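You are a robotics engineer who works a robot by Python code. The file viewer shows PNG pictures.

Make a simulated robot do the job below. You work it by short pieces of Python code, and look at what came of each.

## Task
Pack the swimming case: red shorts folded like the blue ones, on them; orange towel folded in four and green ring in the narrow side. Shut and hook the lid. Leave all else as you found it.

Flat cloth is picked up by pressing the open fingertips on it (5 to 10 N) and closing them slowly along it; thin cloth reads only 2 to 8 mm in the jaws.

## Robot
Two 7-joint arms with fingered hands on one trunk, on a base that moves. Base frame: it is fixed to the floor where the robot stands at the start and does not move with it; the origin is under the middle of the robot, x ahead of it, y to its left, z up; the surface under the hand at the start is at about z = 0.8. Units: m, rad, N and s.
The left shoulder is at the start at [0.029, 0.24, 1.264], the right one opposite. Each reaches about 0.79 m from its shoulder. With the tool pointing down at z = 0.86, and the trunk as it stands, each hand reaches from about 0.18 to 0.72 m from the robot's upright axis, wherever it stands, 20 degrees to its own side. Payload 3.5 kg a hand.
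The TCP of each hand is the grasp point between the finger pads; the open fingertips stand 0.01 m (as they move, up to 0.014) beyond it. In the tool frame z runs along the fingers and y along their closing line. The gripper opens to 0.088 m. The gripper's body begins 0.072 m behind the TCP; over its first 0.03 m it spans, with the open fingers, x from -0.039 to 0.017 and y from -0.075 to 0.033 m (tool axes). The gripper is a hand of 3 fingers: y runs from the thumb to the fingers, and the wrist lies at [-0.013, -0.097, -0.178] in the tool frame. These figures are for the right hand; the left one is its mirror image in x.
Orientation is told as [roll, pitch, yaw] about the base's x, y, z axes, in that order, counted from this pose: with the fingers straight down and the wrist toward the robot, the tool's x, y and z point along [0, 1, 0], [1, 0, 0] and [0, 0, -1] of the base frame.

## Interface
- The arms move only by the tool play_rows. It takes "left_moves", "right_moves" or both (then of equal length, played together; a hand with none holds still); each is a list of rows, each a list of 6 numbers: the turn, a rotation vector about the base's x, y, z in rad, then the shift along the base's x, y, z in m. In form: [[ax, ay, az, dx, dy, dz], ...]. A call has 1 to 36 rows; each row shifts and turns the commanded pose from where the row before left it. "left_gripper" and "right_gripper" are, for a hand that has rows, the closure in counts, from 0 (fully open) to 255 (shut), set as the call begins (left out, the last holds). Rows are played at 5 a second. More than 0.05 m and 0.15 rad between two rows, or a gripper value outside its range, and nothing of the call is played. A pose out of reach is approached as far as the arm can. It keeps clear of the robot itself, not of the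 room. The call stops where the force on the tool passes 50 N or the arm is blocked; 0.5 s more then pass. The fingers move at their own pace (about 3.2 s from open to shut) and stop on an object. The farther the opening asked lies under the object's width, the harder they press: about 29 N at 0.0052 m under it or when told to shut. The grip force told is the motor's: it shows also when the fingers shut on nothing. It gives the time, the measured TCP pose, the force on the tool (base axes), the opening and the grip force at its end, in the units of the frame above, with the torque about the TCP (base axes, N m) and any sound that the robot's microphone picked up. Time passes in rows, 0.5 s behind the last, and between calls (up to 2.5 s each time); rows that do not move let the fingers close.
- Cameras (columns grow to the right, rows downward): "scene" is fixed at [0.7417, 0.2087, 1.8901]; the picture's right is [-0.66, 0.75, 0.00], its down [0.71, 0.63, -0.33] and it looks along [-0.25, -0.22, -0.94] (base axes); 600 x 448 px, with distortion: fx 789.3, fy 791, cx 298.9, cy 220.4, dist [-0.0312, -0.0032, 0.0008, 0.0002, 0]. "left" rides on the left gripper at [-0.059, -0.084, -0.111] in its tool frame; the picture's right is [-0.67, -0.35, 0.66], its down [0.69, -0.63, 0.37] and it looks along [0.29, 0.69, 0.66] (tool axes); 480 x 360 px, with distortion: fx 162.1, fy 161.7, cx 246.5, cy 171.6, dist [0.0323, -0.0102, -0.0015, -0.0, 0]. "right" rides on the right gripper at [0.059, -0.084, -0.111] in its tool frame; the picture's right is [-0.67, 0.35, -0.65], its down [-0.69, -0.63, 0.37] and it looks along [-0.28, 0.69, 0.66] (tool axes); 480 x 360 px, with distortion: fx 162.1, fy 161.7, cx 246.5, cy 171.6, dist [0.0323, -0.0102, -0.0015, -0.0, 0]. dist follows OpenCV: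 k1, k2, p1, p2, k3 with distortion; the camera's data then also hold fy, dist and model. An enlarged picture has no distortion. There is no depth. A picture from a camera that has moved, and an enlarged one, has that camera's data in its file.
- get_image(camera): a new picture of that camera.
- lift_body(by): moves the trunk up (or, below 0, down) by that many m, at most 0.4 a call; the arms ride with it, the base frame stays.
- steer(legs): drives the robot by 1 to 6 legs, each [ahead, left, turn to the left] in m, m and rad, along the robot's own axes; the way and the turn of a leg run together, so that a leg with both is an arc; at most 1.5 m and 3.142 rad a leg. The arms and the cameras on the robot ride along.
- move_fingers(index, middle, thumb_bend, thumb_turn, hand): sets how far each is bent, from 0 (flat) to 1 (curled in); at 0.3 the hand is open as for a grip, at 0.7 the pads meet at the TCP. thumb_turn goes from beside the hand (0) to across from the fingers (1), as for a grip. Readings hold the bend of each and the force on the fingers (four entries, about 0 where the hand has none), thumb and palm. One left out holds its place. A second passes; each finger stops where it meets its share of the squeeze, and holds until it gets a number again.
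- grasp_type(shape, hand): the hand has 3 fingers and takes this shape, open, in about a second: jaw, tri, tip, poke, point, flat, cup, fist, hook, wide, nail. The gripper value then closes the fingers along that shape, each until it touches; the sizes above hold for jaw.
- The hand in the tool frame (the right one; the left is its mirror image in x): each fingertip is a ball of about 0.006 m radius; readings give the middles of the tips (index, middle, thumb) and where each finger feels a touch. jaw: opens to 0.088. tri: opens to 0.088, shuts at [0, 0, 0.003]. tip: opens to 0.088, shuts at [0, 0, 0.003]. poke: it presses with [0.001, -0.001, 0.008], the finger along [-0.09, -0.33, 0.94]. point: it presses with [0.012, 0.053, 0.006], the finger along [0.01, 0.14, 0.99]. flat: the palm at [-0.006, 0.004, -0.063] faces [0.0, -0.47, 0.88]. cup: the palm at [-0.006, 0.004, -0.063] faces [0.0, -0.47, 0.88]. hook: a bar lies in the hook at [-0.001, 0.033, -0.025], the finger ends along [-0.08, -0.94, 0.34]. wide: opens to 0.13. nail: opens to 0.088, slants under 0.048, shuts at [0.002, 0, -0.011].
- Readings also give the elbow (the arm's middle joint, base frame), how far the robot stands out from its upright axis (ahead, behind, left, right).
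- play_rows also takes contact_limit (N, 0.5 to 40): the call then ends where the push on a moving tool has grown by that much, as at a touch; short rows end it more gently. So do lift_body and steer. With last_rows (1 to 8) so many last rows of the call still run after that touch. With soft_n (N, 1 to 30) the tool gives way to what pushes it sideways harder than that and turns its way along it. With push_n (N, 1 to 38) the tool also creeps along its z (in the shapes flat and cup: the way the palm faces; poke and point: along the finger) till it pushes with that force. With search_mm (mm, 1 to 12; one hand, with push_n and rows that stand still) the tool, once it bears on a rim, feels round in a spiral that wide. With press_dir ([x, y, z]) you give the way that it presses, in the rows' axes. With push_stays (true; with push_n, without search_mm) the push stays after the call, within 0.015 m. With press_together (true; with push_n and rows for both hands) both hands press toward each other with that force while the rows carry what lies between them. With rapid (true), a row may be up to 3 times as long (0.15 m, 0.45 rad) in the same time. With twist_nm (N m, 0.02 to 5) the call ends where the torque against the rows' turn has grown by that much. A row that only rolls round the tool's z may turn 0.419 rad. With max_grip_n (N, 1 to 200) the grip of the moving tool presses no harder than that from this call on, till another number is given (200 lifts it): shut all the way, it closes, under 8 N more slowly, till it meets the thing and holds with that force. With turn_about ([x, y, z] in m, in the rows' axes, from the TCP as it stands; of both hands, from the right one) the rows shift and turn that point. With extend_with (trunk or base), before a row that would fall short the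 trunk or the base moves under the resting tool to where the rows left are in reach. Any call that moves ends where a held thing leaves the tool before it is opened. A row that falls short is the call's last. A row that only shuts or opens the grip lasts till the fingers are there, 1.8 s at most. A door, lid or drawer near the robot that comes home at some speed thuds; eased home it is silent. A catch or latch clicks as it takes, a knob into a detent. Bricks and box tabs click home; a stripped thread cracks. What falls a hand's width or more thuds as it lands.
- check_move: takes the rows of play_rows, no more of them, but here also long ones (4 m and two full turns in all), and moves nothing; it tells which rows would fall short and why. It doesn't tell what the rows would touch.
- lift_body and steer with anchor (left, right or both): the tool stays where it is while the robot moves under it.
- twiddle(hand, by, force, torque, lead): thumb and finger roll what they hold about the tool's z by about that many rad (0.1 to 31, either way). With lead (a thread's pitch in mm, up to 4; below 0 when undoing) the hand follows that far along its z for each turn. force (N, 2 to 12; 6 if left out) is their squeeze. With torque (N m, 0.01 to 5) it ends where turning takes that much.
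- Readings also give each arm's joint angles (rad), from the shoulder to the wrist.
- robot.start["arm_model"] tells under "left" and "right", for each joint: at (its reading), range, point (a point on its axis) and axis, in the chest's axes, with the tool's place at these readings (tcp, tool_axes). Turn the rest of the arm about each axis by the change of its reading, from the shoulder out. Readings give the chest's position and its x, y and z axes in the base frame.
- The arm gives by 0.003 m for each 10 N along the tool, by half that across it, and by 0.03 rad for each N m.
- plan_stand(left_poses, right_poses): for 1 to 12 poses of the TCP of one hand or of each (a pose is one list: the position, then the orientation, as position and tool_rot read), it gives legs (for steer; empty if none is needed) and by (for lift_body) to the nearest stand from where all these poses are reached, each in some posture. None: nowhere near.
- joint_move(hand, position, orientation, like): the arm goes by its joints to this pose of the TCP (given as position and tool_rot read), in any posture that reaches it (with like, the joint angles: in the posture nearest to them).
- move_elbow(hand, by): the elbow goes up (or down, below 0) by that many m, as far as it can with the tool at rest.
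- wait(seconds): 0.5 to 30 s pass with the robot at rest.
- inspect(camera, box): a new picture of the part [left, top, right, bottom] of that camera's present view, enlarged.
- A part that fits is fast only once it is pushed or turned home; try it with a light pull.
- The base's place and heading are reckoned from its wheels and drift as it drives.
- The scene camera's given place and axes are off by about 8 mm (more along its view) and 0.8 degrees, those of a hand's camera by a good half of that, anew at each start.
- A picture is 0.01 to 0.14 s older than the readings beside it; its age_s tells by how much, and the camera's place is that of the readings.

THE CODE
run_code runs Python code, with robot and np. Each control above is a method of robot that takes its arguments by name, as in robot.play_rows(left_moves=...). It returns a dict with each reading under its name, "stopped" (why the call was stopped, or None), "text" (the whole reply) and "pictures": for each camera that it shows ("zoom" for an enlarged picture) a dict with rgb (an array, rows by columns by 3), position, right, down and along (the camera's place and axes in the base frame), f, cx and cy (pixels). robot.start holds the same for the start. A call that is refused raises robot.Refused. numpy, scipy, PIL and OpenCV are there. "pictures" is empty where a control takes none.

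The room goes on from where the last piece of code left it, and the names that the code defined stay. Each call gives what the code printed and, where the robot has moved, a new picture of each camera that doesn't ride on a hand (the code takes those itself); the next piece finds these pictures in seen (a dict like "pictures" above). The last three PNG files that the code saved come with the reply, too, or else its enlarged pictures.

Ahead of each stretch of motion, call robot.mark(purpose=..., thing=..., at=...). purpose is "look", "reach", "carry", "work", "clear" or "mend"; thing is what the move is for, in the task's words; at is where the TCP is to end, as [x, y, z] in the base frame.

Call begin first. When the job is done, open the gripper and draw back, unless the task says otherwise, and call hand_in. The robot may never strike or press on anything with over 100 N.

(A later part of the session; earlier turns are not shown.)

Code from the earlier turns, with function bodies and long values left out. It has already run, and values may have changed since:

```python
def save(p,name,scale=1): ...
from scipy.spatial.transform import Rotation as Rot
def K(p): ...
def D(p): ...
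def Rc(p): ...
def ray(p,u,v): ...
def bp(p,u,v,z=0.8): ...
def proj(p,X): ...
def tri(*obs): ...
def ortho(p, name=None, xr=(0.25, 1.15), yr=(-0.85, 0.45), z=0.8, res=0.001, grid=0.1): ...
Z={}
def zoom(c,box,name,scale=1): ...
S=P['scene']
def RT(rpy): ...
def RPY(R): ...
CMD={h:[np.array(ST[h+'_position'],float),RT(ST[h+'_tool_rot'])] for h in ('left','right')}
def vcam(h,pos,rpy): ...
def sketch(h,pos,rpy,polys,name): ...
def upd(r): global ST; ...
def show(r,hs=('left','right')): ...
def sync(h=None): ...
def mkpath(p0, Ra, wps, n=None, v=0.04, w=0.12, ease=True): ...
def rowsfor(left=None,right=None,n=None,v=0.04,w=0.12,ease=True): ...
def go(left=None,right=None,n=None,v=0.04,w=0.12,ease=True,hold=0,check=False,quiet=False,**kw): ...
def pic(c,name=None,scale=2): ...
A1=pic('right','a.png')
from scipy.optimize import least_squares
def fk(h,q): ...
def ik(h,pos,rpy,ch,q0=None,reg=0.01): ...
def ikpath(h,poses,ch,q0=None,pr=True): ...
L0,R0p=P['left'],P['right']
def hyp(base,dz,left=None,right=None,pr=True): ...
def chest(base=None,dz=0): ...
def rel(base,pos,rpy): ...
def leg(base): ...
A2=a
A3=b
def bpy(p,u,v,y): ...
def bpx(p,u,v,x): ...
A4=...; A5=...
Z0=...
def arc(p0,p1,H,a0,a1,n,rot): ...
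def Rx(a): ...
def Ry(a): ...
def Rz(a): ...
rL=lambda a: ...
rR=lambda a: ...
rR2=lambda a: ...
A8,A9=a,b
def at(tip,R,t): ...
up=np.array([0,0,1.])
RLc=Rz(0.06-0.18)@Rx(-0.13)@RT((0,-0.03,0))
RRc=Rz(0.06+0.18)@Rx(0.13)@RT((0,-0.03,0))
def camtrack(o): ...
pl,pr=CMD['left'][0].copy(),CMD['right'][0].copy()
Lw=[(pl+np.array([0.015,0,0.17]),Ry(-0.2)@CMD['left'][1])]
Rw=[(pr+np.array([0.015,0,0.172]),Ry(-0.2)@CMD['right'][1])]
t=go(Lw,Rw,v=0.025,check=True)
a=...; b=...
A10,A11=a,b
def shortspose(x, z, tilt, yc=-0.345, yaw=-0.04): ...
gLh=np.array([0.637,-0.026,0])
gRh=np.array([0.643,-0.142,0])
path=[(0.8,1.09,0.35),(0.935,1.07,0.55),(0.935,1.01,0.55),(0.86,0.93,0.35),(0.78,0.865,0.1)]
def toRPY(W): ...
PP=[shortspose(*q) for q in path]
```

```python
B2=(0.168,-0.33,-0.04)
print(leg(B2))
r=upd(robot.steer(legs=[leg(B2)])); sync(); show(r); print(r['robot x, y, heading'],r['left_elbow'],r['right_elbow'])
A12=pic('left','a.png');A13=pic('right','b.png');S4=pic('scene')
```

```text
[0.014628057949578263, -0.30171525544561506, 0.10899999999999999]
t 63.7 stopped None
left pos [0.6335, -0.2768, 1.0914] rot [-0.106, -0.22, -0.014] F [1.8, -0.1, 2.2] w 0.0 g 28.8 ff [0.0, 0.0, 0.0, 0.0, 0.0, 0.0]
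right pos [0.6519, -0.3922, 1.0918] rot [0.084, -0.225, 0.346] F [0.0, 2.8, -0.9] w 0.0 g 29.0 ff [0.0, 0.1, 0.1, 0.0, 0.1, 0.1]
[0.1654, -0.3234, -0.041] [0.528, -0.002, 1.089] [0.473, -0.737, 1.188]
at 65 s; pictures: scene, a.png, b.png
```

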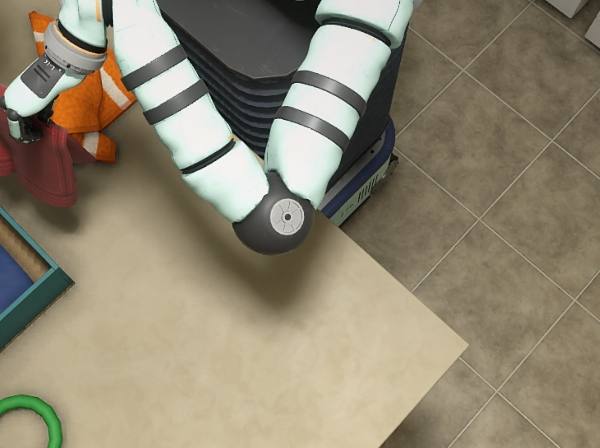

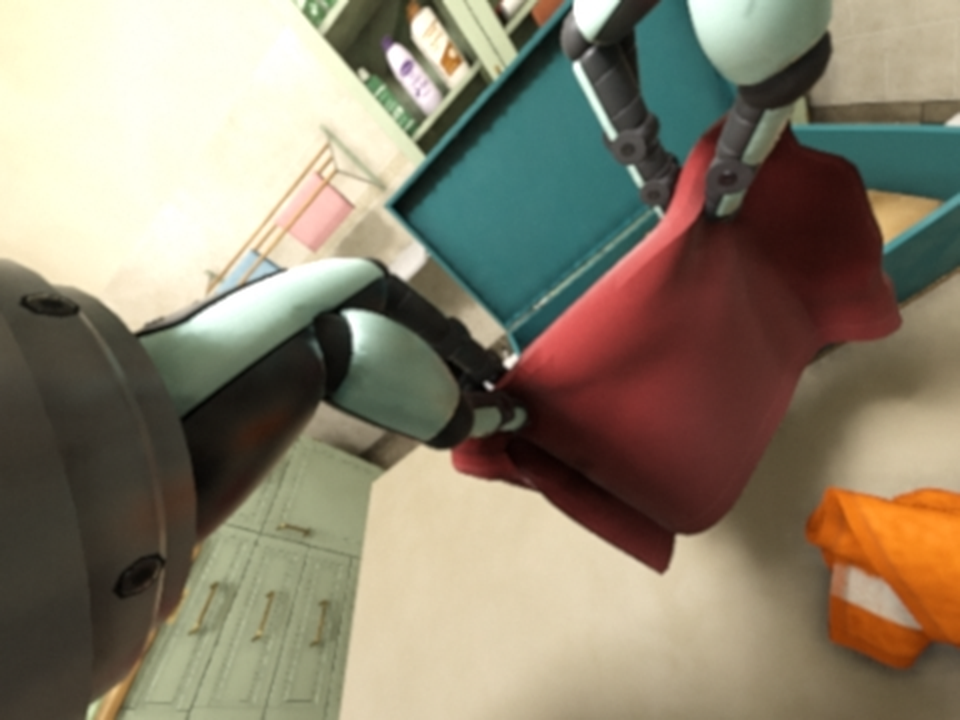

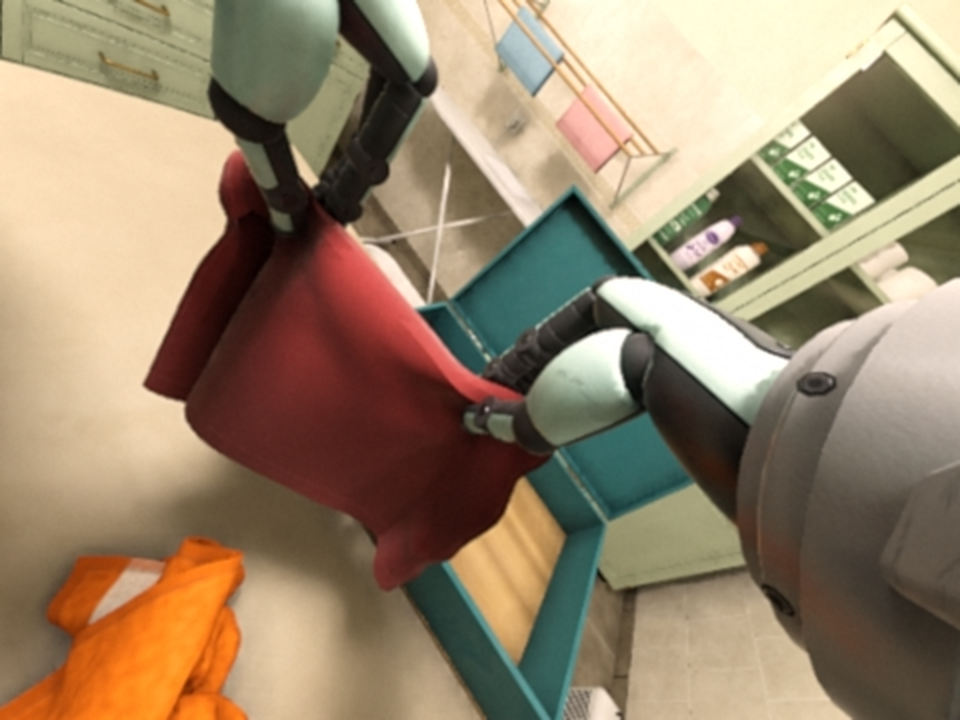

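```python
# views: (picture, camera, stand); pixel coords at 2x
V={'S':(S,'scene',-1),'L0':(L0,'left',0),'R0':(R0p,'right',0),'A1':(A1,'right',0),'A2':(A2,'left',0),'A3':(A3,'right',0),'A4':(A4,'left',1),'A5':(A5,'right',1),'A8':(A8,'left',1),'A9':(A9,'right',1),'A10':(A10,'left',1),'A11':(A11,'right',1),'A12':(A12,'left',2),'A13':(A13,'right',2)}
OB=[('A1','FLT',10,241),('A1','BLT',226,88),('A1','BRT',508,290),('A1','FRT',497,430),('A1','FLB',38,295),('A1','FRB',464,440),('A1','LRT',644,170),('A1','LRB',511,285),('A1','LLB',229,80),
('R0','LLT',738,123),('R0','BLT',585,238),('R0','FRT',706,499),('R0','FRB',660,501),
('A2','LLT',58,252),('A2','LRT',179,139),('A2','FRT',366,118),('A2','FLB',401,240),
('A4','FRT',390,97),('A4','FLB',477,198),('A4','FLT',430,150),('A4','LRT',163,123),('A4','BRT',324,198),
('A8','FLT',417,191),('A8','FLB',507,230),('A8','BRT',191,178),('A9','FLB',607,622),('A9','FLT',718,610),
('A10','LLT',487,92),('A10','LLB',602,243),('A11','BRT',692,603),
('A12','LLT',386,206),('A12','LLB',508,330),('A13','LLT',574,185),('A13','LLB',452,299),('A13','BLT',447,303),('A13','BRT',606,523),('A13','LRB',609,518),
('S','FLB',149,566),('S','FLT',117,535),
('S','TFL',936,688),('L0','TFL',667,526),('A2','TFL',904,340),('A3','TFL',541,535),('A5','TFL',393,269),('A9','TFL',468,212),
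('L0','TBL',469,214),('R0','TBL',395,53),('A2','TBL',271,617),('A12','TBL',372,483),('A2','TFR',487,24),
('S','tw1',294,184),('R0','tw1',507,583),('S','tw2',231,326),('A1','tw2',32,535),('A12','tw2',829,638),('A13','tw2',79,556),
('S','hemR',397,319),('R0','hemR',427,475),('A2','hemR',510,114),('S','inL',652,523),('L0','inL',904,285),('R0','inL',186,301),('A2','inL',588,186),('A5','inL',89,714),
('S','crotch',507,634),('L0','crotch',758,194),('R0','crotch',330,256),('A4','crotch',694,153),('S','waistR',169,730),('L0','waistR',704,49),('R0','waistR',484,262),('A4','waistR',462,272),
('S','hemL',868,692),('L0','hemL',665,455),('A5','hemL',414,326),('A2','hemL',745,324),('A3','hemL',568,625)]
FREE={'TFL':[0.425,0.26,0.8],'TBL':[1.03,0.225,0.8],'TFR':[0.39,-0.68,0.8],'tw1':[0.455,-0.36,0.805],'tw2':[0.57,-0.315,0.81],'hemR':[0.484,-0.222,0.805],'inL':[0.475,0.027,0.805],'crotch':[0.606,0.002,0.805],'waistR':[0.81,-0.128,0.808],'hemL':[0.47,0.22,0.805]}
STANDS={0:(0,0),1:(0.182,-0.028),2:(0.165,-0.323)}
def casepts(c):
    x0,y0,yaw,W,Dp,H,ang,gx,gz=c
    R=Rz(yaw);o=np.array([x0,y0,0.8]);f=lambda a,b,z:o+R@np.array([a,-b,z])
    u=np.array([-np.cos(ang),np.sin(ang)])
    d={'FLB':f(0,0,0.002),'FRB':f(0,W,0.002),'FLT':f(0,0,H),'FRT':f(0,W,H),'BLT':f(Dp,0,H),'BRT':f(Dp,W,H),
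       'LLB':f(Dp+gx,0,H+gz),'LRB':f(Dp+gx,W,H+gz),'LLT':f(Dp+gx+u[0]*Dp,0,H+gz+u[1]*Dp),'LRT':f(Dp+gx+u[0]*Dp,W,H+gz+u[1]*Dp)}
    return d
def fixcam(p,e,st=None,sxy=None):
    q=dict(p);A=Rc(p);A2_=Rot.from_rotvec(e[:3]).as_matrix()@A;pos=np.array(p['position'])+A.T@e[3:]
    if st is not None:
        Rr=Rz(st[2]);c=np.array([sxy[0],sxy[1],0]);pos=c+Rr@(pos-c)+np.array([st[0],st[1],0]);A2_=A2_@Rr.T
    q['position']=pos;q['right'],q['down'],q['along']=A2_;return q
def unpack(x):
    ns=len(STANDS)
    c=x[:9];E={'scene':x[9:15],'left':x[15:21],'right':x[21:27]}
    so={0:np.zeros(3)};i=27
    for k in sorted(STANDS):
        if k>0: so[k]=x[i:i+3];i+=3
    fr={k:x[i+3*j:i+3*j+3] for j,k in enumerate(FREE)}
    return c,E,so,fr
def resid(x,pr=False):
    c,E,so,fr=unpack(x);pts=casepts(c);pts.update(fr);out=[]
    C={k:fixcam(p,E[cn],so[s] if s>=0 else None,STANDS.get(s)) for k,(p,cn,s) in V.items()}
    for v,nm,u,w in OB:
        e=np.nan_to_num(proj(C[v],pts[nm])[0]-(np.array([u,w])/2-0.25),nan=50)
        if pr and np.linalg.norm(e)>1.3: print(v,nm,np.round(e,1))
        out+=list(e/0.7)
    out+=list(E['scene'][:3]/0.01)+list(E['scene'][3:]/0.008)
    for k in('left','right'): out+=list(E[k][:3]/0.006)+list(E[k][3:]/0.003)
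    for k in so:
        if k>0: out+=list(so[k]/np.array([0.02,0.02,0.02]))
    out+=[(fr[k][2]-0.8)/0.001 for k in('TFL','TBL','TFR')]
    return np.array(out)
def fit():
    global FIT,CE,SO,CASE
    x0=np.concatenate([[0.735,-0.225,-0.04,0.445,0.255,0.08,1.75,0.003,0.005],np.zeros(18+3*(len(STANDS)-1)),np.array(list(FREE.values())).ravel()])
    s=least_squares(resid,x0,loss='soft_l1',x_scale=0.01);FIT=s.x
    CASE,CE,SO,fr=unpack(s.x);resid(s.x,True)
    print('case',CASE);print(CE);print(SO);print({k:np.round(v,3) for k,v in fr.items()})
fit()
print({k:np.round(v,3) for k,v in casepts(CASE).items()})
```

```text
A1 BLT [-1.4 -0.7]
A1 FRB [-1.3  0.2]
A4 FLB [0.8 1.1]
A4 FLT [-0.1  1.4]
A12 LLB [-1.3 -0.4]
S TFL [ 1.5 -0.1]
A9 TFL [ 2.5 -0.7]
L0 TBL [-1.1  1.9]
L0 waistR [1.5 0.1]
case [ 0.7283 -0.221  -0.0461  0.4475  0.2671  0.0847  1.7254  0.0121  0.0014]
{'scene': array([-0.0016, -0.0092, -0.011 ,  0.0009, -0.0038, -0.0099]), 'left': array([ 0.0005, -0.0024,  0.0009,  0.001 ,  0.0054,  0.0014]), 'right': array([-0.003 , -0.0004,  0.0015, -0.0033,  0.0018, -0.0088])}
{0: array([0., 0., 0.]), 1: array([-0.0003,  0.0027, -0.0034]), 2: array([0.0008, 0.002 , 0.0003])}
{'TFL': array([0.425, 0.261, 0.795]), 'TBL': array([1.032, 0.231, 0.8  ]), 'TFR': array([ 0.384, -0.644,  0.8  ]), 'tw1': array([ 0.441, -0.357,  0.805]), 'tw2': array([ 0.557, -0.308,  0.804]), 'hemR': array([ 0.473, -0.215,  0.808]), 'inL': array([0.467, 0.032, 0.803]), 'crotch': array([0.597, 0.007, 0.802]), 'waistR': array([ 0.8  , -0.124,  0.808]), 'hemL': array([0.464, 0.224, 0.807])}
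{'FLB': array([ 0.728, -0.221,  0.802]), 'FRB': array([ 0.708, -0.668,  0.802]), 'FLT': array([ 0.728, -0.221,  0.885]), 'FRT': array([ 0.708, -0.668,  0.885]), 'BLT': array([ 0.995, -0.233,  0.885]), 'BRT': array([ 0.974, -0.68 ,  0.885]), 'LLB': array([ 1.007, -0.234,  0.886]), 'LRB': array([ 0.987, -0.681,  0.886]), 'LLT': array([ 1.048, -0.236,  1.15 ]), 'LRT': array([ 1.028, -0.683,  1.15 ])}
at 65 s; pictures: none, as the robot has not moved
```

```python
def cam(p,c): return fixcam(p,CE[c])
print('hemL',tri((cam(A12,'left'),333,286.5),(cam(A13,'right'),72.5,192.5)))
print('hemR',tri((cam(A12,'left'),450,161),(cam(A13,'right'),192.5,294)))
print('hem mid',tri((cam(A12,'left'),352,266),(cam(A13,'right'),93,206)))
def cw(a,b,z): return np.array([CASE[0],CASE[1],0])+Rz(CASE[2])@np.array([a,-b,z])
def sp(a,z,tilt,b=0.124):
    c=cw(a,b,z);return shortspose(c[0],z,tilt,c[1],CASE[2])
PP=[sp(0.06,1.085,0.35),sp(0.18,1.06,0.5),sp(0.205,1.01,0.5),sp(0.205,0.975,0.5)]
Lw=[x[0] for x in PP];Rw=[x[1] for x in PP]
t=go(Lw,Rw,v=0.02,check=True)
if 'every row' in t:
    robot.mark(purpose='carry',thing='red shorts',at=list(sp(0.072,0.85,0.15)[0][0]))
    r=go(Lw,Rw,v=0.02);print(r['left_elbow'],r['right_elbow'])
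    a=pic('left','a.png');b=pic('right','b.png')
```

```text
hemL (array([ 0.5915, -0.2681,  0.9467]), [0.0016, 0.0016])
hemR (array([ 0.6239, -0.4448,  0.9664]), [0.0008, 0.0008])
hem mid (array([ 0.5907, -0.3016,  0.973 ]), [0.002, 0.002])
every row is in reach
left fingertips at the last pose, as now bent (base frame): [[0.932, -0.301, 0.973], [0.935, -0.288, 0.973], [0.92, -0.294, 0.966]]
right fingertips at the last pose, as now bent (base frame): [[0.925, -0.405, 0.973], [0.93, -0.418, 0.974], [0.914, -0.411, 0.966]]
t 70.0 stopped None
left pos [0.9304, -0.2951, 0.9752] rot [-0.037, -0.517, -0.25] F [2.5, 2.0, 2.5] w 0.0 g 29.1 ff [0.1, 0.0, 0.1, 0.0, 0.0, 0.0]
right pos [0.9248, -0.4103, 0.9746] rot [0.033, -0.52, 0.159] F [-0.4, 0.4, -0.3] w 0.0 g 28.9 ff [0.0, 0.1, 0.1, 0.0, 0.1, 0.0]
left joints allow a turn about the tool's z of [0.349, -1.047]
right joints allow a turn about the tool's z of [1.047, -0.349]
[0.528, -0.075, 1.045] [0.518, -0.621, 1.097]
at 70 s; pictures: scene, a.png, b.png
```

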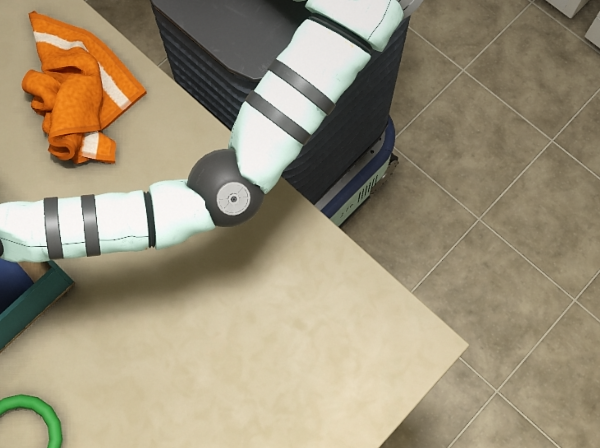

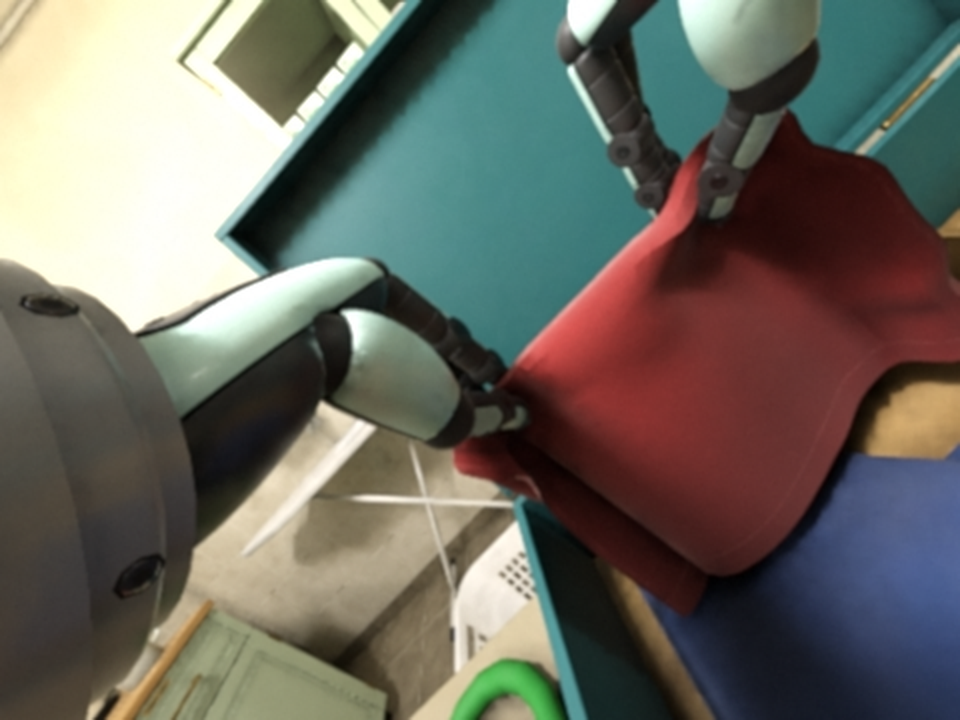

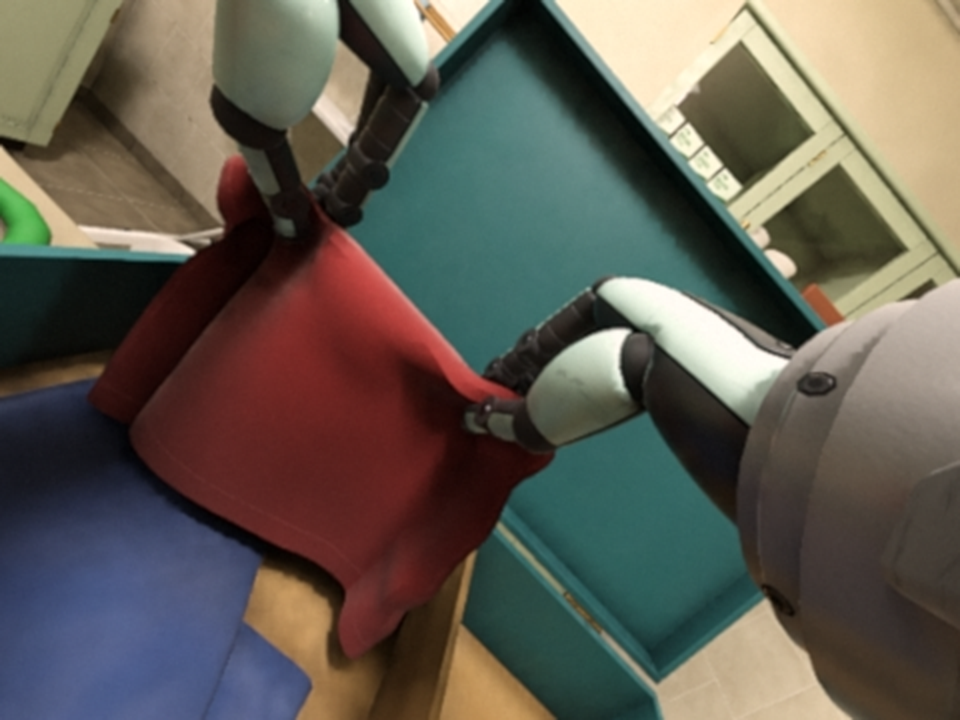

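```python
def toc(X): 
    q=Rz(-CASE[2])@(np.array(X)-np.array([CASE[0],CASE[1],0]));return np.round([q[0],-q[1],q[2]],3)
ca,cb=cam(a,'left'),cam(b,'right')
for nm,u,v in [('hemL',(688,614),(88,398)),('hem inner top',(712,574),(130,437))]:
    X,e=tri((ca,u[0]/2,u[1]/2),(cb,v[0]/2,v[1]/2));print(nm,toc(X),e)
cA1=cam(A1,'right')
for nm,u,v in [('blue waist R',(331,229),(262,556)),('blue hem top',(362,282),(310,682))]:
    X,e=tri((cA1,u[0]/2,u[1]/2),(cb,v[0]/2,v[1]/2));print(nm,toc(X),e)
X,e=tri((cA1,229/2,166/2),(ca,644/2,590/2));print('blue waist L',toc(X),e)
X,e=tri((cA1,418/2,241/2),(cb,474/2,552/2));print('divider top back',toc(X),e)
print([toc(bp(cA1,u/2,v/2,0.82)) for u,v in [(120,270),(229,166),(331,229),(362,282),(369,298),(330,357)]])
```

```text
hemL [0.19  0.044 0.822] [0.0002, 0.0002]
hem inner top [0.203 0.066 0.806] [0.0023, 0.0023]
blue waist R [0.121 0.159 0.932] [0.0005, 0.0005]
blue hem top [0.169 0.224 0.819] [0.0009, 0.0009]
blue waist L [0.177 0.047 0.873] [0.0016, 0.0016]
divider top back [0.246 0.264 0.875] [0.0014, 0.0014]
[array([0.041, 0.031, 0.82 ]), array([0.227, 0.031, 0.82 ]), array([0.225, 0.157, 0.82 ]), array([0.167, 0.223, 0.82 ]), array([0.147, 0.24 , 0.82 ]), array([0.039, 0.224, 0.82 ])]
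at 70 s; pictures: none, as the robot has not moved
```

```python
PP=[sp(0.196,0.955,0.5,0.122),sp(0.172,0.933,0.48,0.122),sp(0.125,0.897,0.4,0.122)]
Lw=[x[0] for x in PP];Rw=[x[1] for x in PP]
t=go(Lw,Rw,v=0.012,check=True)
if 'every row' in t:
    r=go(Lw,Rw,v=0.012);print(r['left_elbow'],r['right_elbow'])
    a=pic('left','a.png');b=pic('right','b.png')
```

```text
every row is in reach
left fingertips at the last pose, as now bent (base frame): [[0.851, -0.297, 0.896], [0.855, -0.281, 0.895], [0.839, -0.29, 0.889]]
right fingertips at the last pose, as now bent (base frame): [[0.846, -0.4, 0.895], [0.849, -0.415, 0.895], [0.833, -0.406, 0.889]]
t 73.6 stopped None
left pos [0.8504, -0.2897, 0.8972] rot [-0.059, -0.428, -0.236] F [2.0, 1.1, 1.8] w 0.0 g 29.1 ff [0.0, 0.0, 0.1, 0.0, 0.0, 0.1]
right pos [0.8433, -0.4059, 0.897] rot [0.051, -0.428, 0.148] F [1.6, 1.9, 0.0] w 0.0 g 29.1 ff [0.1, 0.1, 0.0, 0.0, 0.0, 0.1]
left joints allow a turn about the tool's z of [0.698, -1.745]
right joints allow a turn about the tool's z of [1.745, -0.698]
[0.485, -0.038, 0.9759] [0.489, -0.662, 1.043]
at 74 s; pictures: scene, a.png, b.png
```

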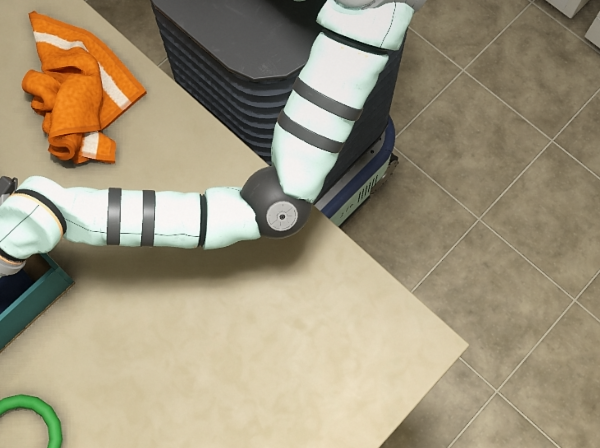

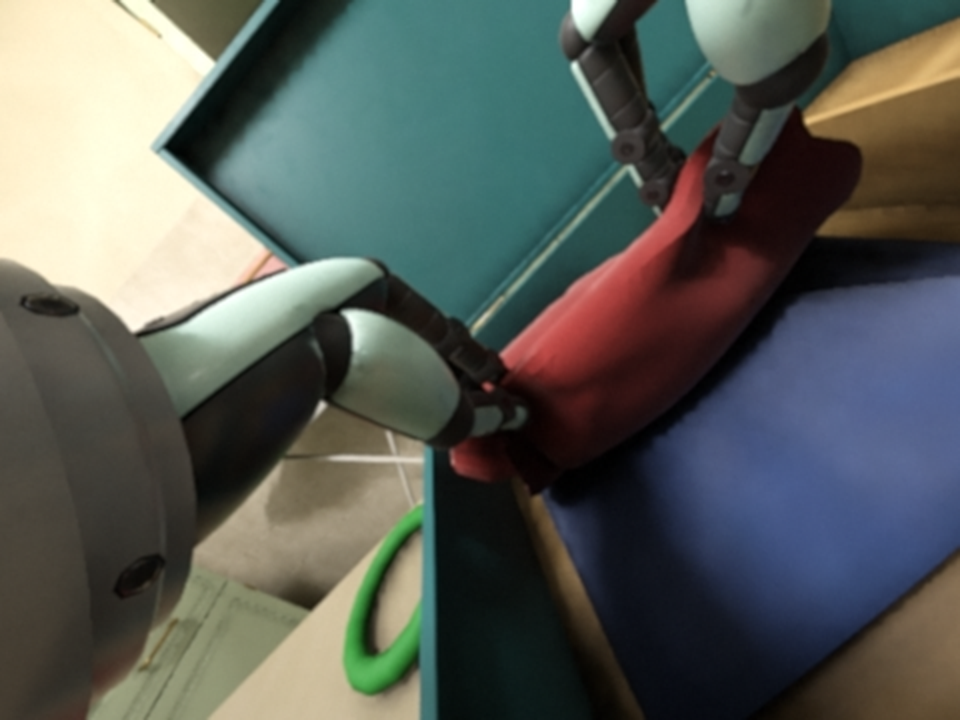

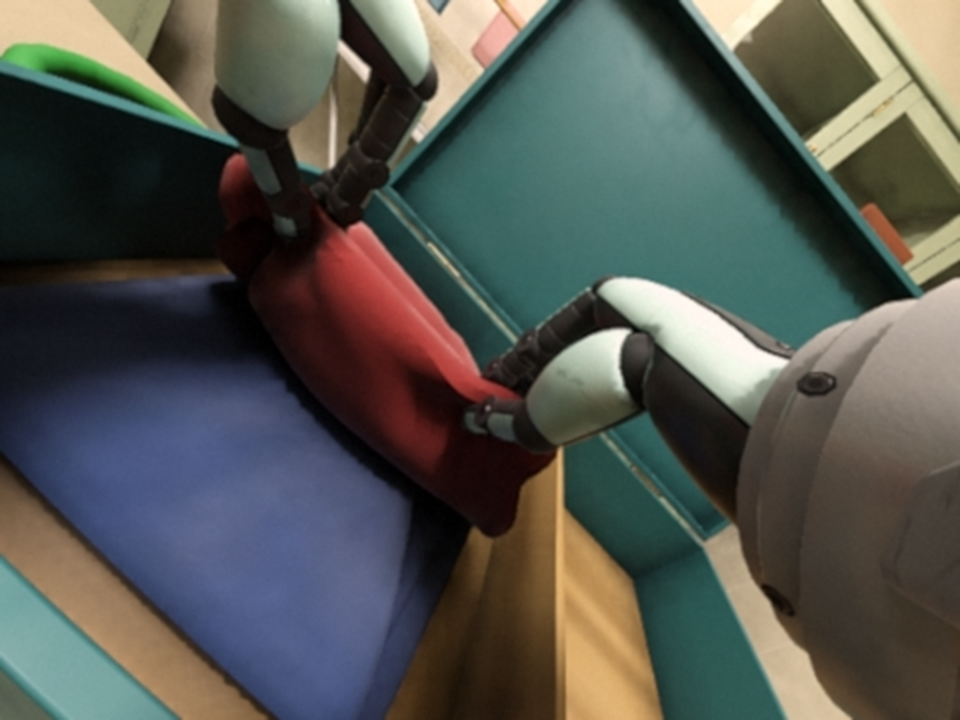

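```python
PP=[sp(0.085,0.868,0.25,0.122),sp(0.062,0.853,0.13,0.122)]
Lw=[x[0] for x in PP];Rw=[x[1] for x in PP]
t=go(Lw,Rw,v=0.012,check=True)
if 'every row' in t:
    r=go(Lw,Rw,v=0.012);print(r['left_elbow'],r['right_elbow'])
    a=pic('left','a.png');b=pic('right','b.png')
```

```text
every row is in reach
left fingertips at the last pose, as now bent (base frame): [[0.788, -0.294, 0.851], [0.791, -0.278, 0.849], [0.774, -0.287, 0.849]]
right fingertips at the last pose, as now bent (base frame): [[0.782, -0.397, 0.851], [0.786, -0.412, 0.85], [0.768, -0.404, 0.848]]
t 75.8 stopped None
left pos [0.7869, -0.287, 0.8535] rot [-0.108, -0.159, -0.227] F [1.4, 1.3, 0.4] w 0.0 g 29.2 ff [0.1, 0.0, 0.1, 0.1, 0.1, 0.0]
right pos [0.7808, -0.4031, 0.853] rot [0.107, -0.159, 0.133] F [1.7, 0.5, 0.6] w 0.0 g 28.2 ff [0.0, 0.1, 0.0, 0.0, 0.1, 0.0]
left joints allow a turn about the tool's z of [1.745, -1.92]
right joints allow a turn about the tool's z of [1.745, -0.524]
[0.469, -0.031, 0.959] [0.481, -0.675, 1.037]
at 76 s; pictures: scene, a.png, b.png
```

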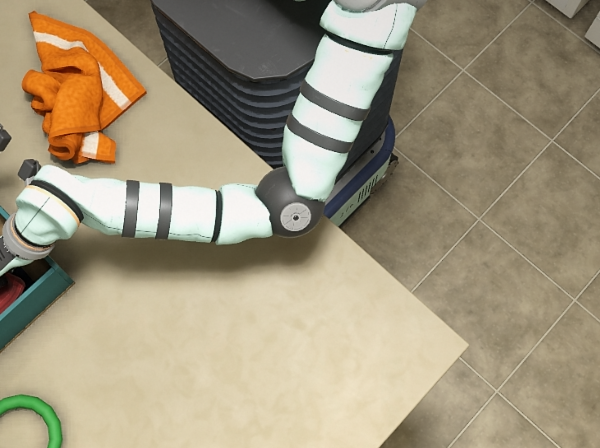

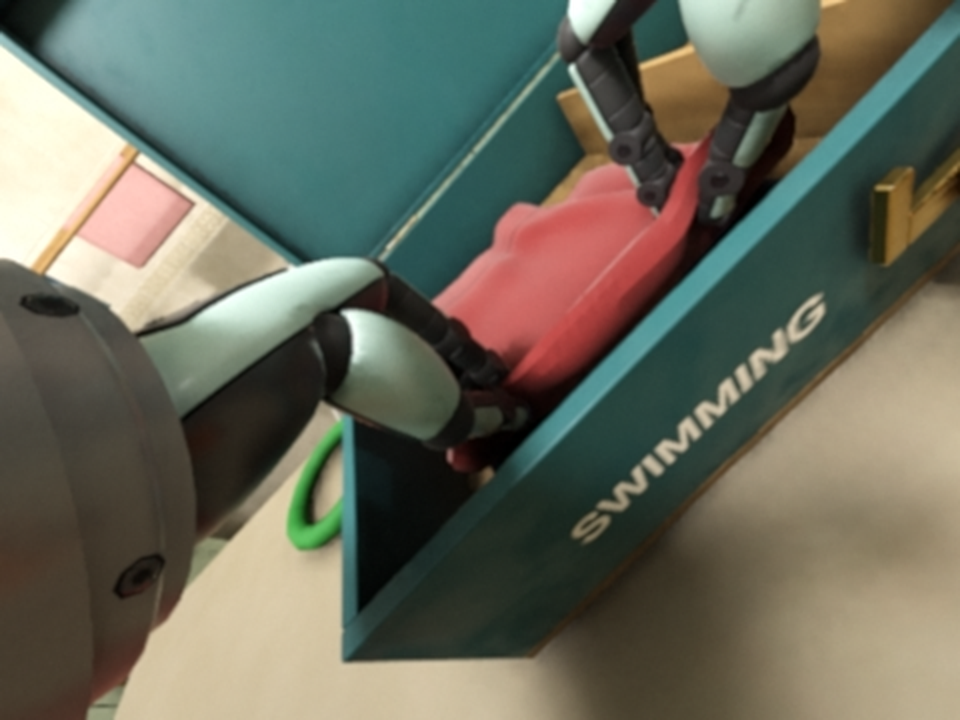

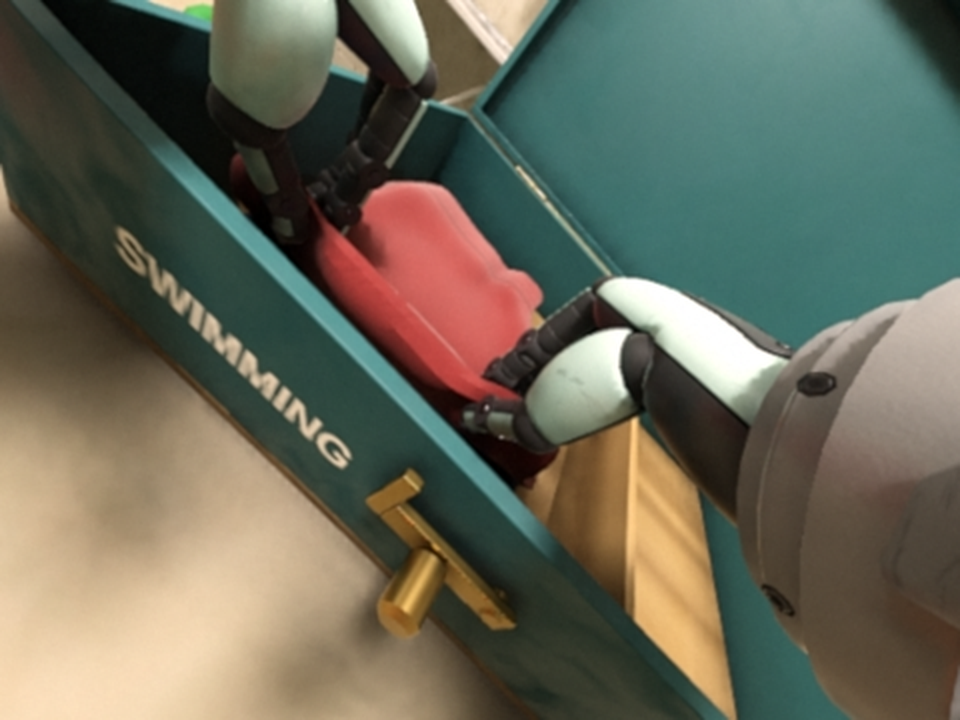

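```python
A14,A15=a,b
HK1=zoom('right',[160,220,280,330],'hk1.png',1.6);HK2=zoom('left',[400,50,480,150],'hk2.png',1.6)
robot.mark(purpose='clear',thing='red shorts',at=list(sp(0.03,1.0,0.0,0.122)[0][0]))
r=upd(robot.play_rows(left_moves=Z0*4,right_moves=Z0*4,left_gripper=160,right_gripper=160))
pl,pr=CMD['left'][0].copy(),CMD['right'][0].copy()
Lw=[(pl+np.array([0,0,0.05]),None),((0.72,-0.24,1.0),(0,0,-0.15))];Rw=[(pr+np.array([0,0,0.05]),None),((0.70,-0.50,1.03),(0,0,-0.1))]
t=go(Lw,Rw,v=0.025,check=True)
if 'every row' in t:
    r=go(Lw,Rw,v=0.025)
    A16=pic('left','a.png');A17=pic('right','b.png')
    ortho(cam(A17,'right'),'c.png',xr=(0.68,1.05),yr=(-0.7,-0.18),z=0.835,res=0.0006,grid=0.05)
```

```text
every row is in reach
left fingertips at the last pose, as now bent (base frame): [[0.74, -0.248, 0.997], [0.743, -0.234, 0.997], [0.697, -0.236, 0.998]]
right fingertips at the last pose, as now bent (base frame): [[0.722, -0.497, 1.026], [0.721, -0.511, 1.027], [0.675, -0.497, 1.028]]
t 80.8 stopped None
left pos [0.719, -0.2404, 1.0001] rot [-0.003, -0.002, -0.147] F [1.2, 1.2, 1.5] w 0.0339 g 0.1 ff [0.0, 0.1, 0.0, 0.0, 0.0, 0.1]
right pos [0.6992, -0.4999, 1.0304] rot [-0.003, -0.003, -0.101] F [0.3, 1.9, 0.0] w 0.0338 g 0.1 ff [0.0, 0.0, 0.0, 0.0, 0.0, 0.0]
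left joints allow a turn about the tool's z of [2.269, -1.745]
right joints allow a turn about the tool's z of [1.571, -2.269]
at 81 s; pictures: scene, a.png, b.png, c.png
```

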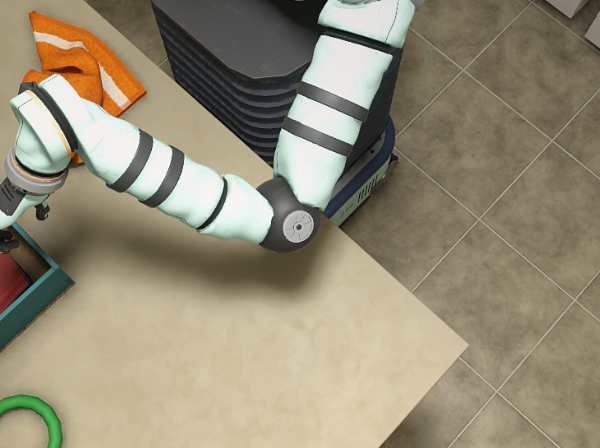

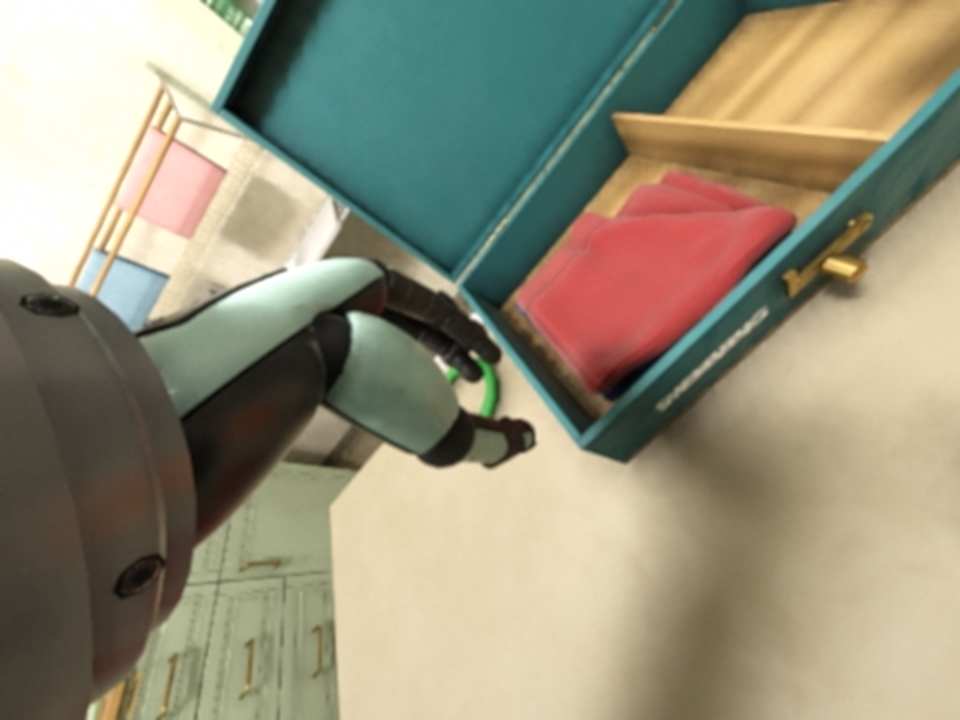

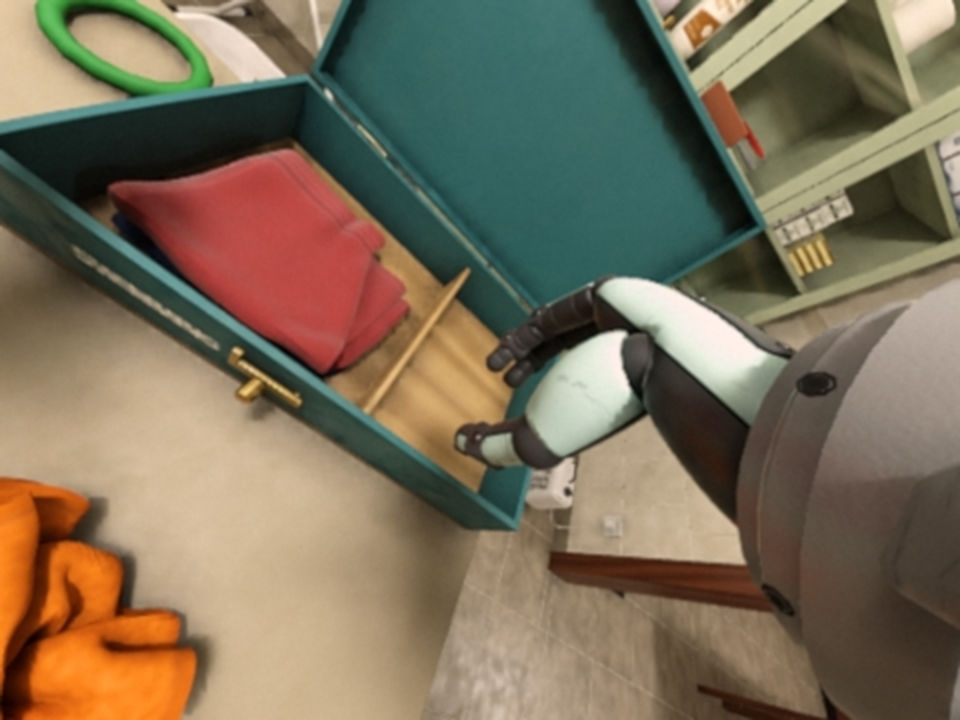

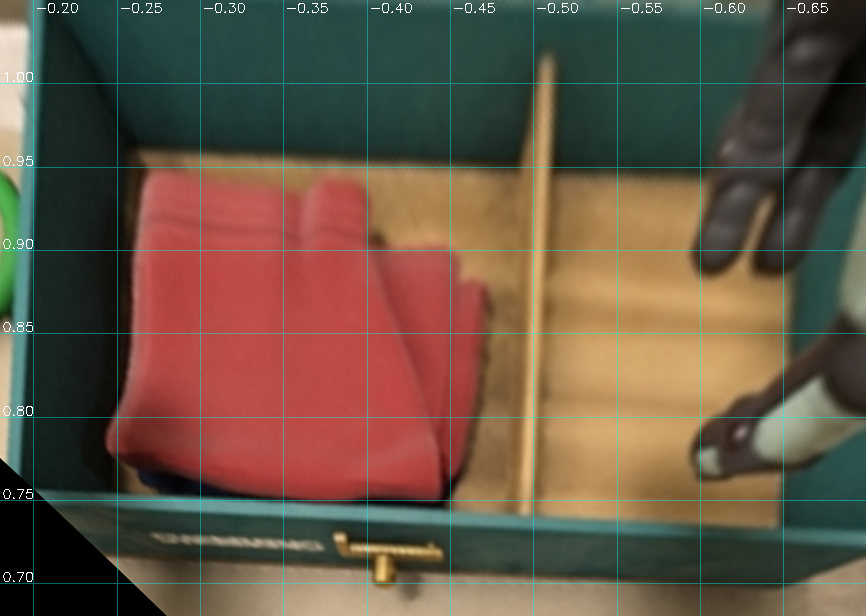

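```python
ca,cb=cam(A16,'left'),cam(A17,'right')
for nm,u,v in [('crease L',(595,391),(109,188)),('crease R',(795,215),(327,372)),('waist L',(519,298),(287,149)),('waist R',(586,213),(383,243)),('hem1',(640,185),(405,288)),('hem2',(672,172),(410,309)),('divider',(613,113),(468,269))]:
    X,e=tri((ca,u[0]/2,u[1]/2),(cb,v[0]/2,v[1]/2));print(nm,toc(X),e)
Z1=zoom('left',[240,70,420,220],'a.png',1.8);Z2=zoom('right',[30,60,230,200],'b.png',1.8)
ortho(cam(Z['towel'],'scene'),'c.png',xr=(0.38,0.68),yr=(-0.65,-0.27),z=0.808,res=0.0004,grid=0.05);
```

```text
crease L [0.043 0.032 0.85 ] [0.0015, 0.0015]
crease R [0.033 0.223 0.841] [0.0001, 0.0001]
waist L [0.201 0.044 0.847] [0.0006, 0.0006]
waist R [0.214 0.169 0.836] [0.0033, 0.0033]
hem1 [0.193 0.225 0.822] [0.0013, 0.0013]
hem2 [0.171 0.246 0.823] [0.0002, 0.0002]
divider [0.257 0.268 0.868] [0.0011, 0.0011]
at 81 s; pictures: a.png, b.png, c.png
```

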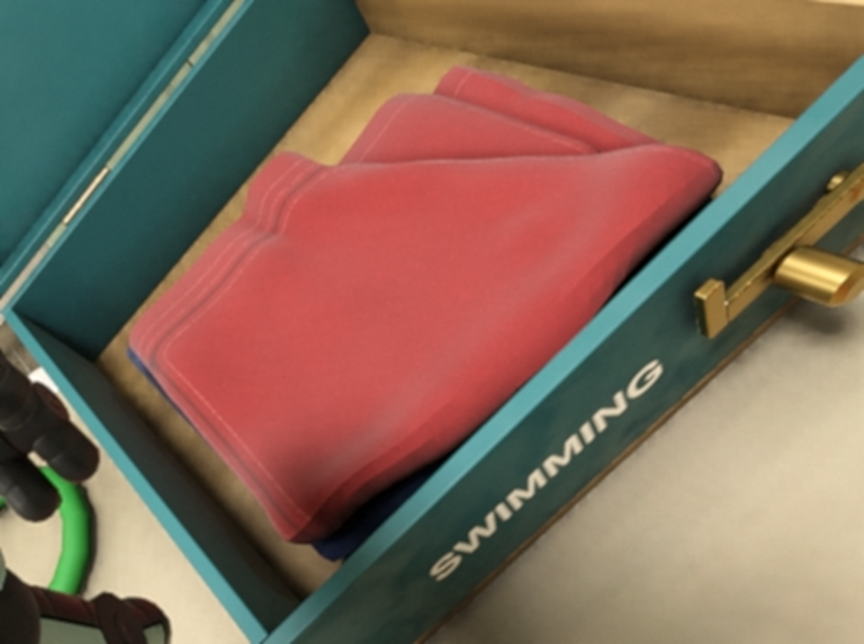

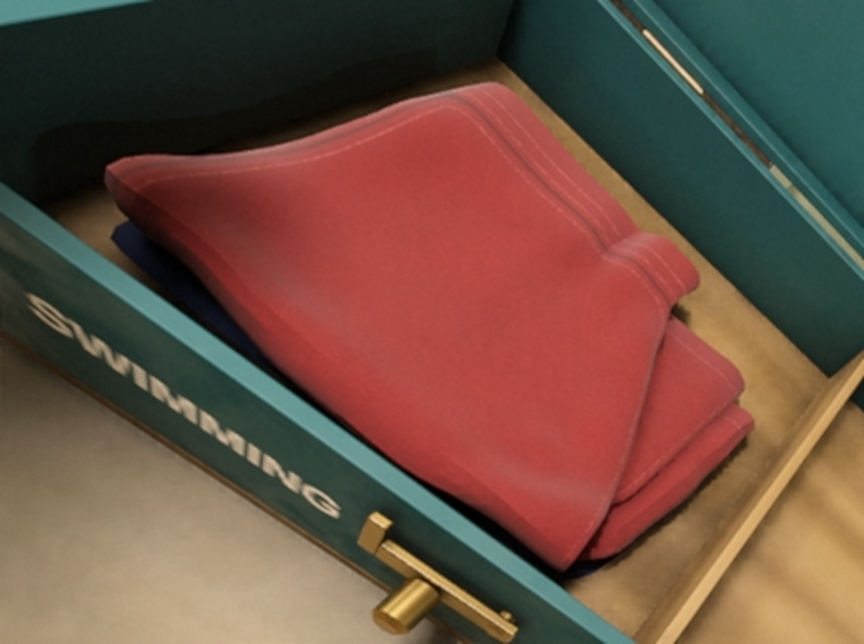

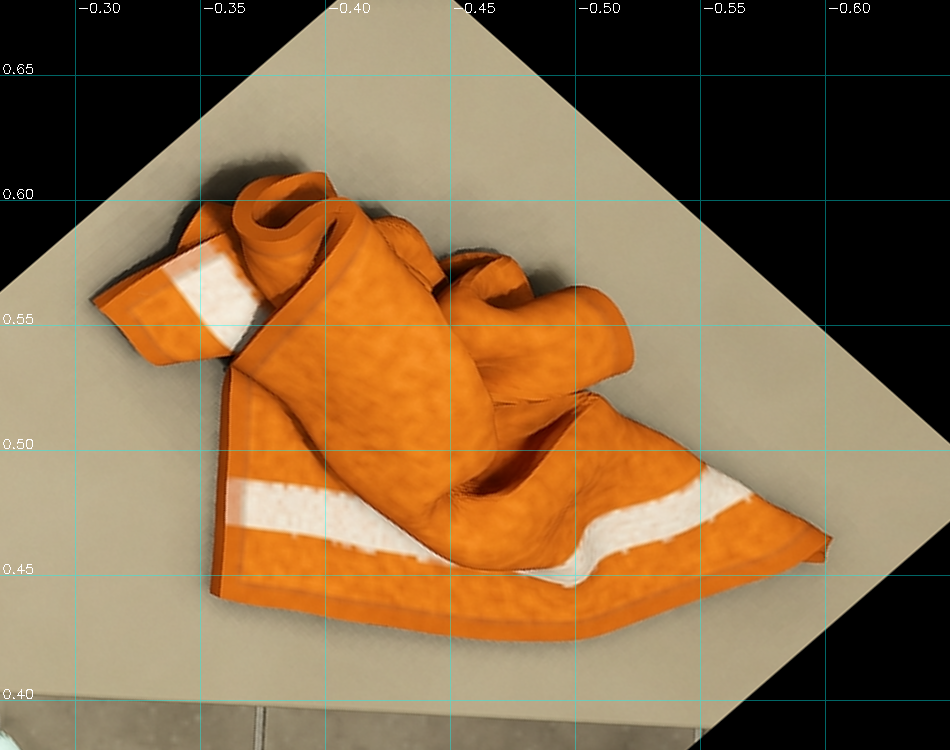

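```python
ZB=zoom('scene',[10,0,90,60],'a.png',1.5)
ortho(cam(ZB,'scene'),'b.png',xr=(0.40,0.54),yr=(-0.63,-0.47),z=0.808,res=0.0002,grid=0.02)
LP=[((0.6,-0.3,0.97),(0,0,-0.25)),((0.465,-0.375,0.81),(0,0,-0.3)),((0.5,-0.33,1.1),(0,-0.4,-0.3)),((0.52,-0.1,1.3),(0,-0.8,-0.3)),((0.47,-0.05,1.22),(0,-0.7,-0.3)),((0.69,-0.05,1.03),(0,-0.4,-0.3)),((0.47,-0.05,0.83),(0,0,-0.3))]
RP=[((0.6,-0.58,0.97),(0,0,0.1)),((0.468,-0.585,0.81),(0,0,0.2)),((0.5,-0.56,1.1),(0,-0.4,0.3)),((0.52,-0.34,1.3),(0,-0.8,0.3)),((0.47,-0.29,1.22),(0,-0.7,0.3)),((0.69,-0.29,1.03),(0,-0.4,0.3)),((0.47,-0.29,0.83),(0,0,0.3))]
for base in [(0.165,-0.323,-0.04),(0.075,-0.32,-0.04),(0.06,-0.27,-0.04)]:
    hyp(base,0,LP,RP)
```

```text
(0.165, -0.323, -0.04) 0 left hand would fall short: row 3, 4, 5, 6, 7 (row 3: the arm would meet the robot's body; short by 0.139 m and 0.192 rad; another posture of the arm reaches the last pose; with extend_with the robot looks for a place from which the rows are in reach)
right hand would fall short: row 3, 4, 5, 6, 7 (row 3: joint 4 at its end (1 is at the shoulder); short by 0.29 m and 0.419 rad; another posture of the arm reaches the last pose; with extend_with the robot looks for a place from which the rows are in reach)
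left fingertips at the last pose, as now bent (base frame): [[0.49, -0.061, 0.827], [0.494, -0.048, 0.827], [0.448, -0.043, 0.828]]
right fingertips at the last pose, as now bent (base frame): [[0.489, -0.279, 0.826], [0.494, -0.292, 0.827], [0.448, -0.297, 0.828]]
(0.075, -0.32, -0.04) 0 every row is in reach
left fingertips at the last pose, as now bent (base frame): [[0.58, -0.065, 0.827], [0.584, -0.051, 0.827], [0.538, -0.046, 0.828]]
right fingertips at the last pose, as now bent (base frame): [[0.579, -0.282, 0.826], [0.584, -0.295, 0.827], [0.538, -0.3, 0.828]]
(0.06, -0.27, -0.04) 0 left hand would fall short: row 5, 7 (row 5: joint 4 at its end (1 is at the shoulder); short by 0.006 m and 0.0 rad; another posture of the arm reaches the last pose; with extend_with the robot looks for a place from which the rows are in reach)
left fingertips at the last pose, as now bent (base frame): [[0.595, -0.115, 0.827], [0.599, -0.101, 0.827], [0.553, -0.096, 0.828]]
right fingertips at the last pose, as now bent (base frame): [[0.594, -0.332, 0.826], [0.599, -0.345, 0.827], [0.553, -0.35, 0.828]]
at 81 s; pictures: scene, a.png, b.png
```

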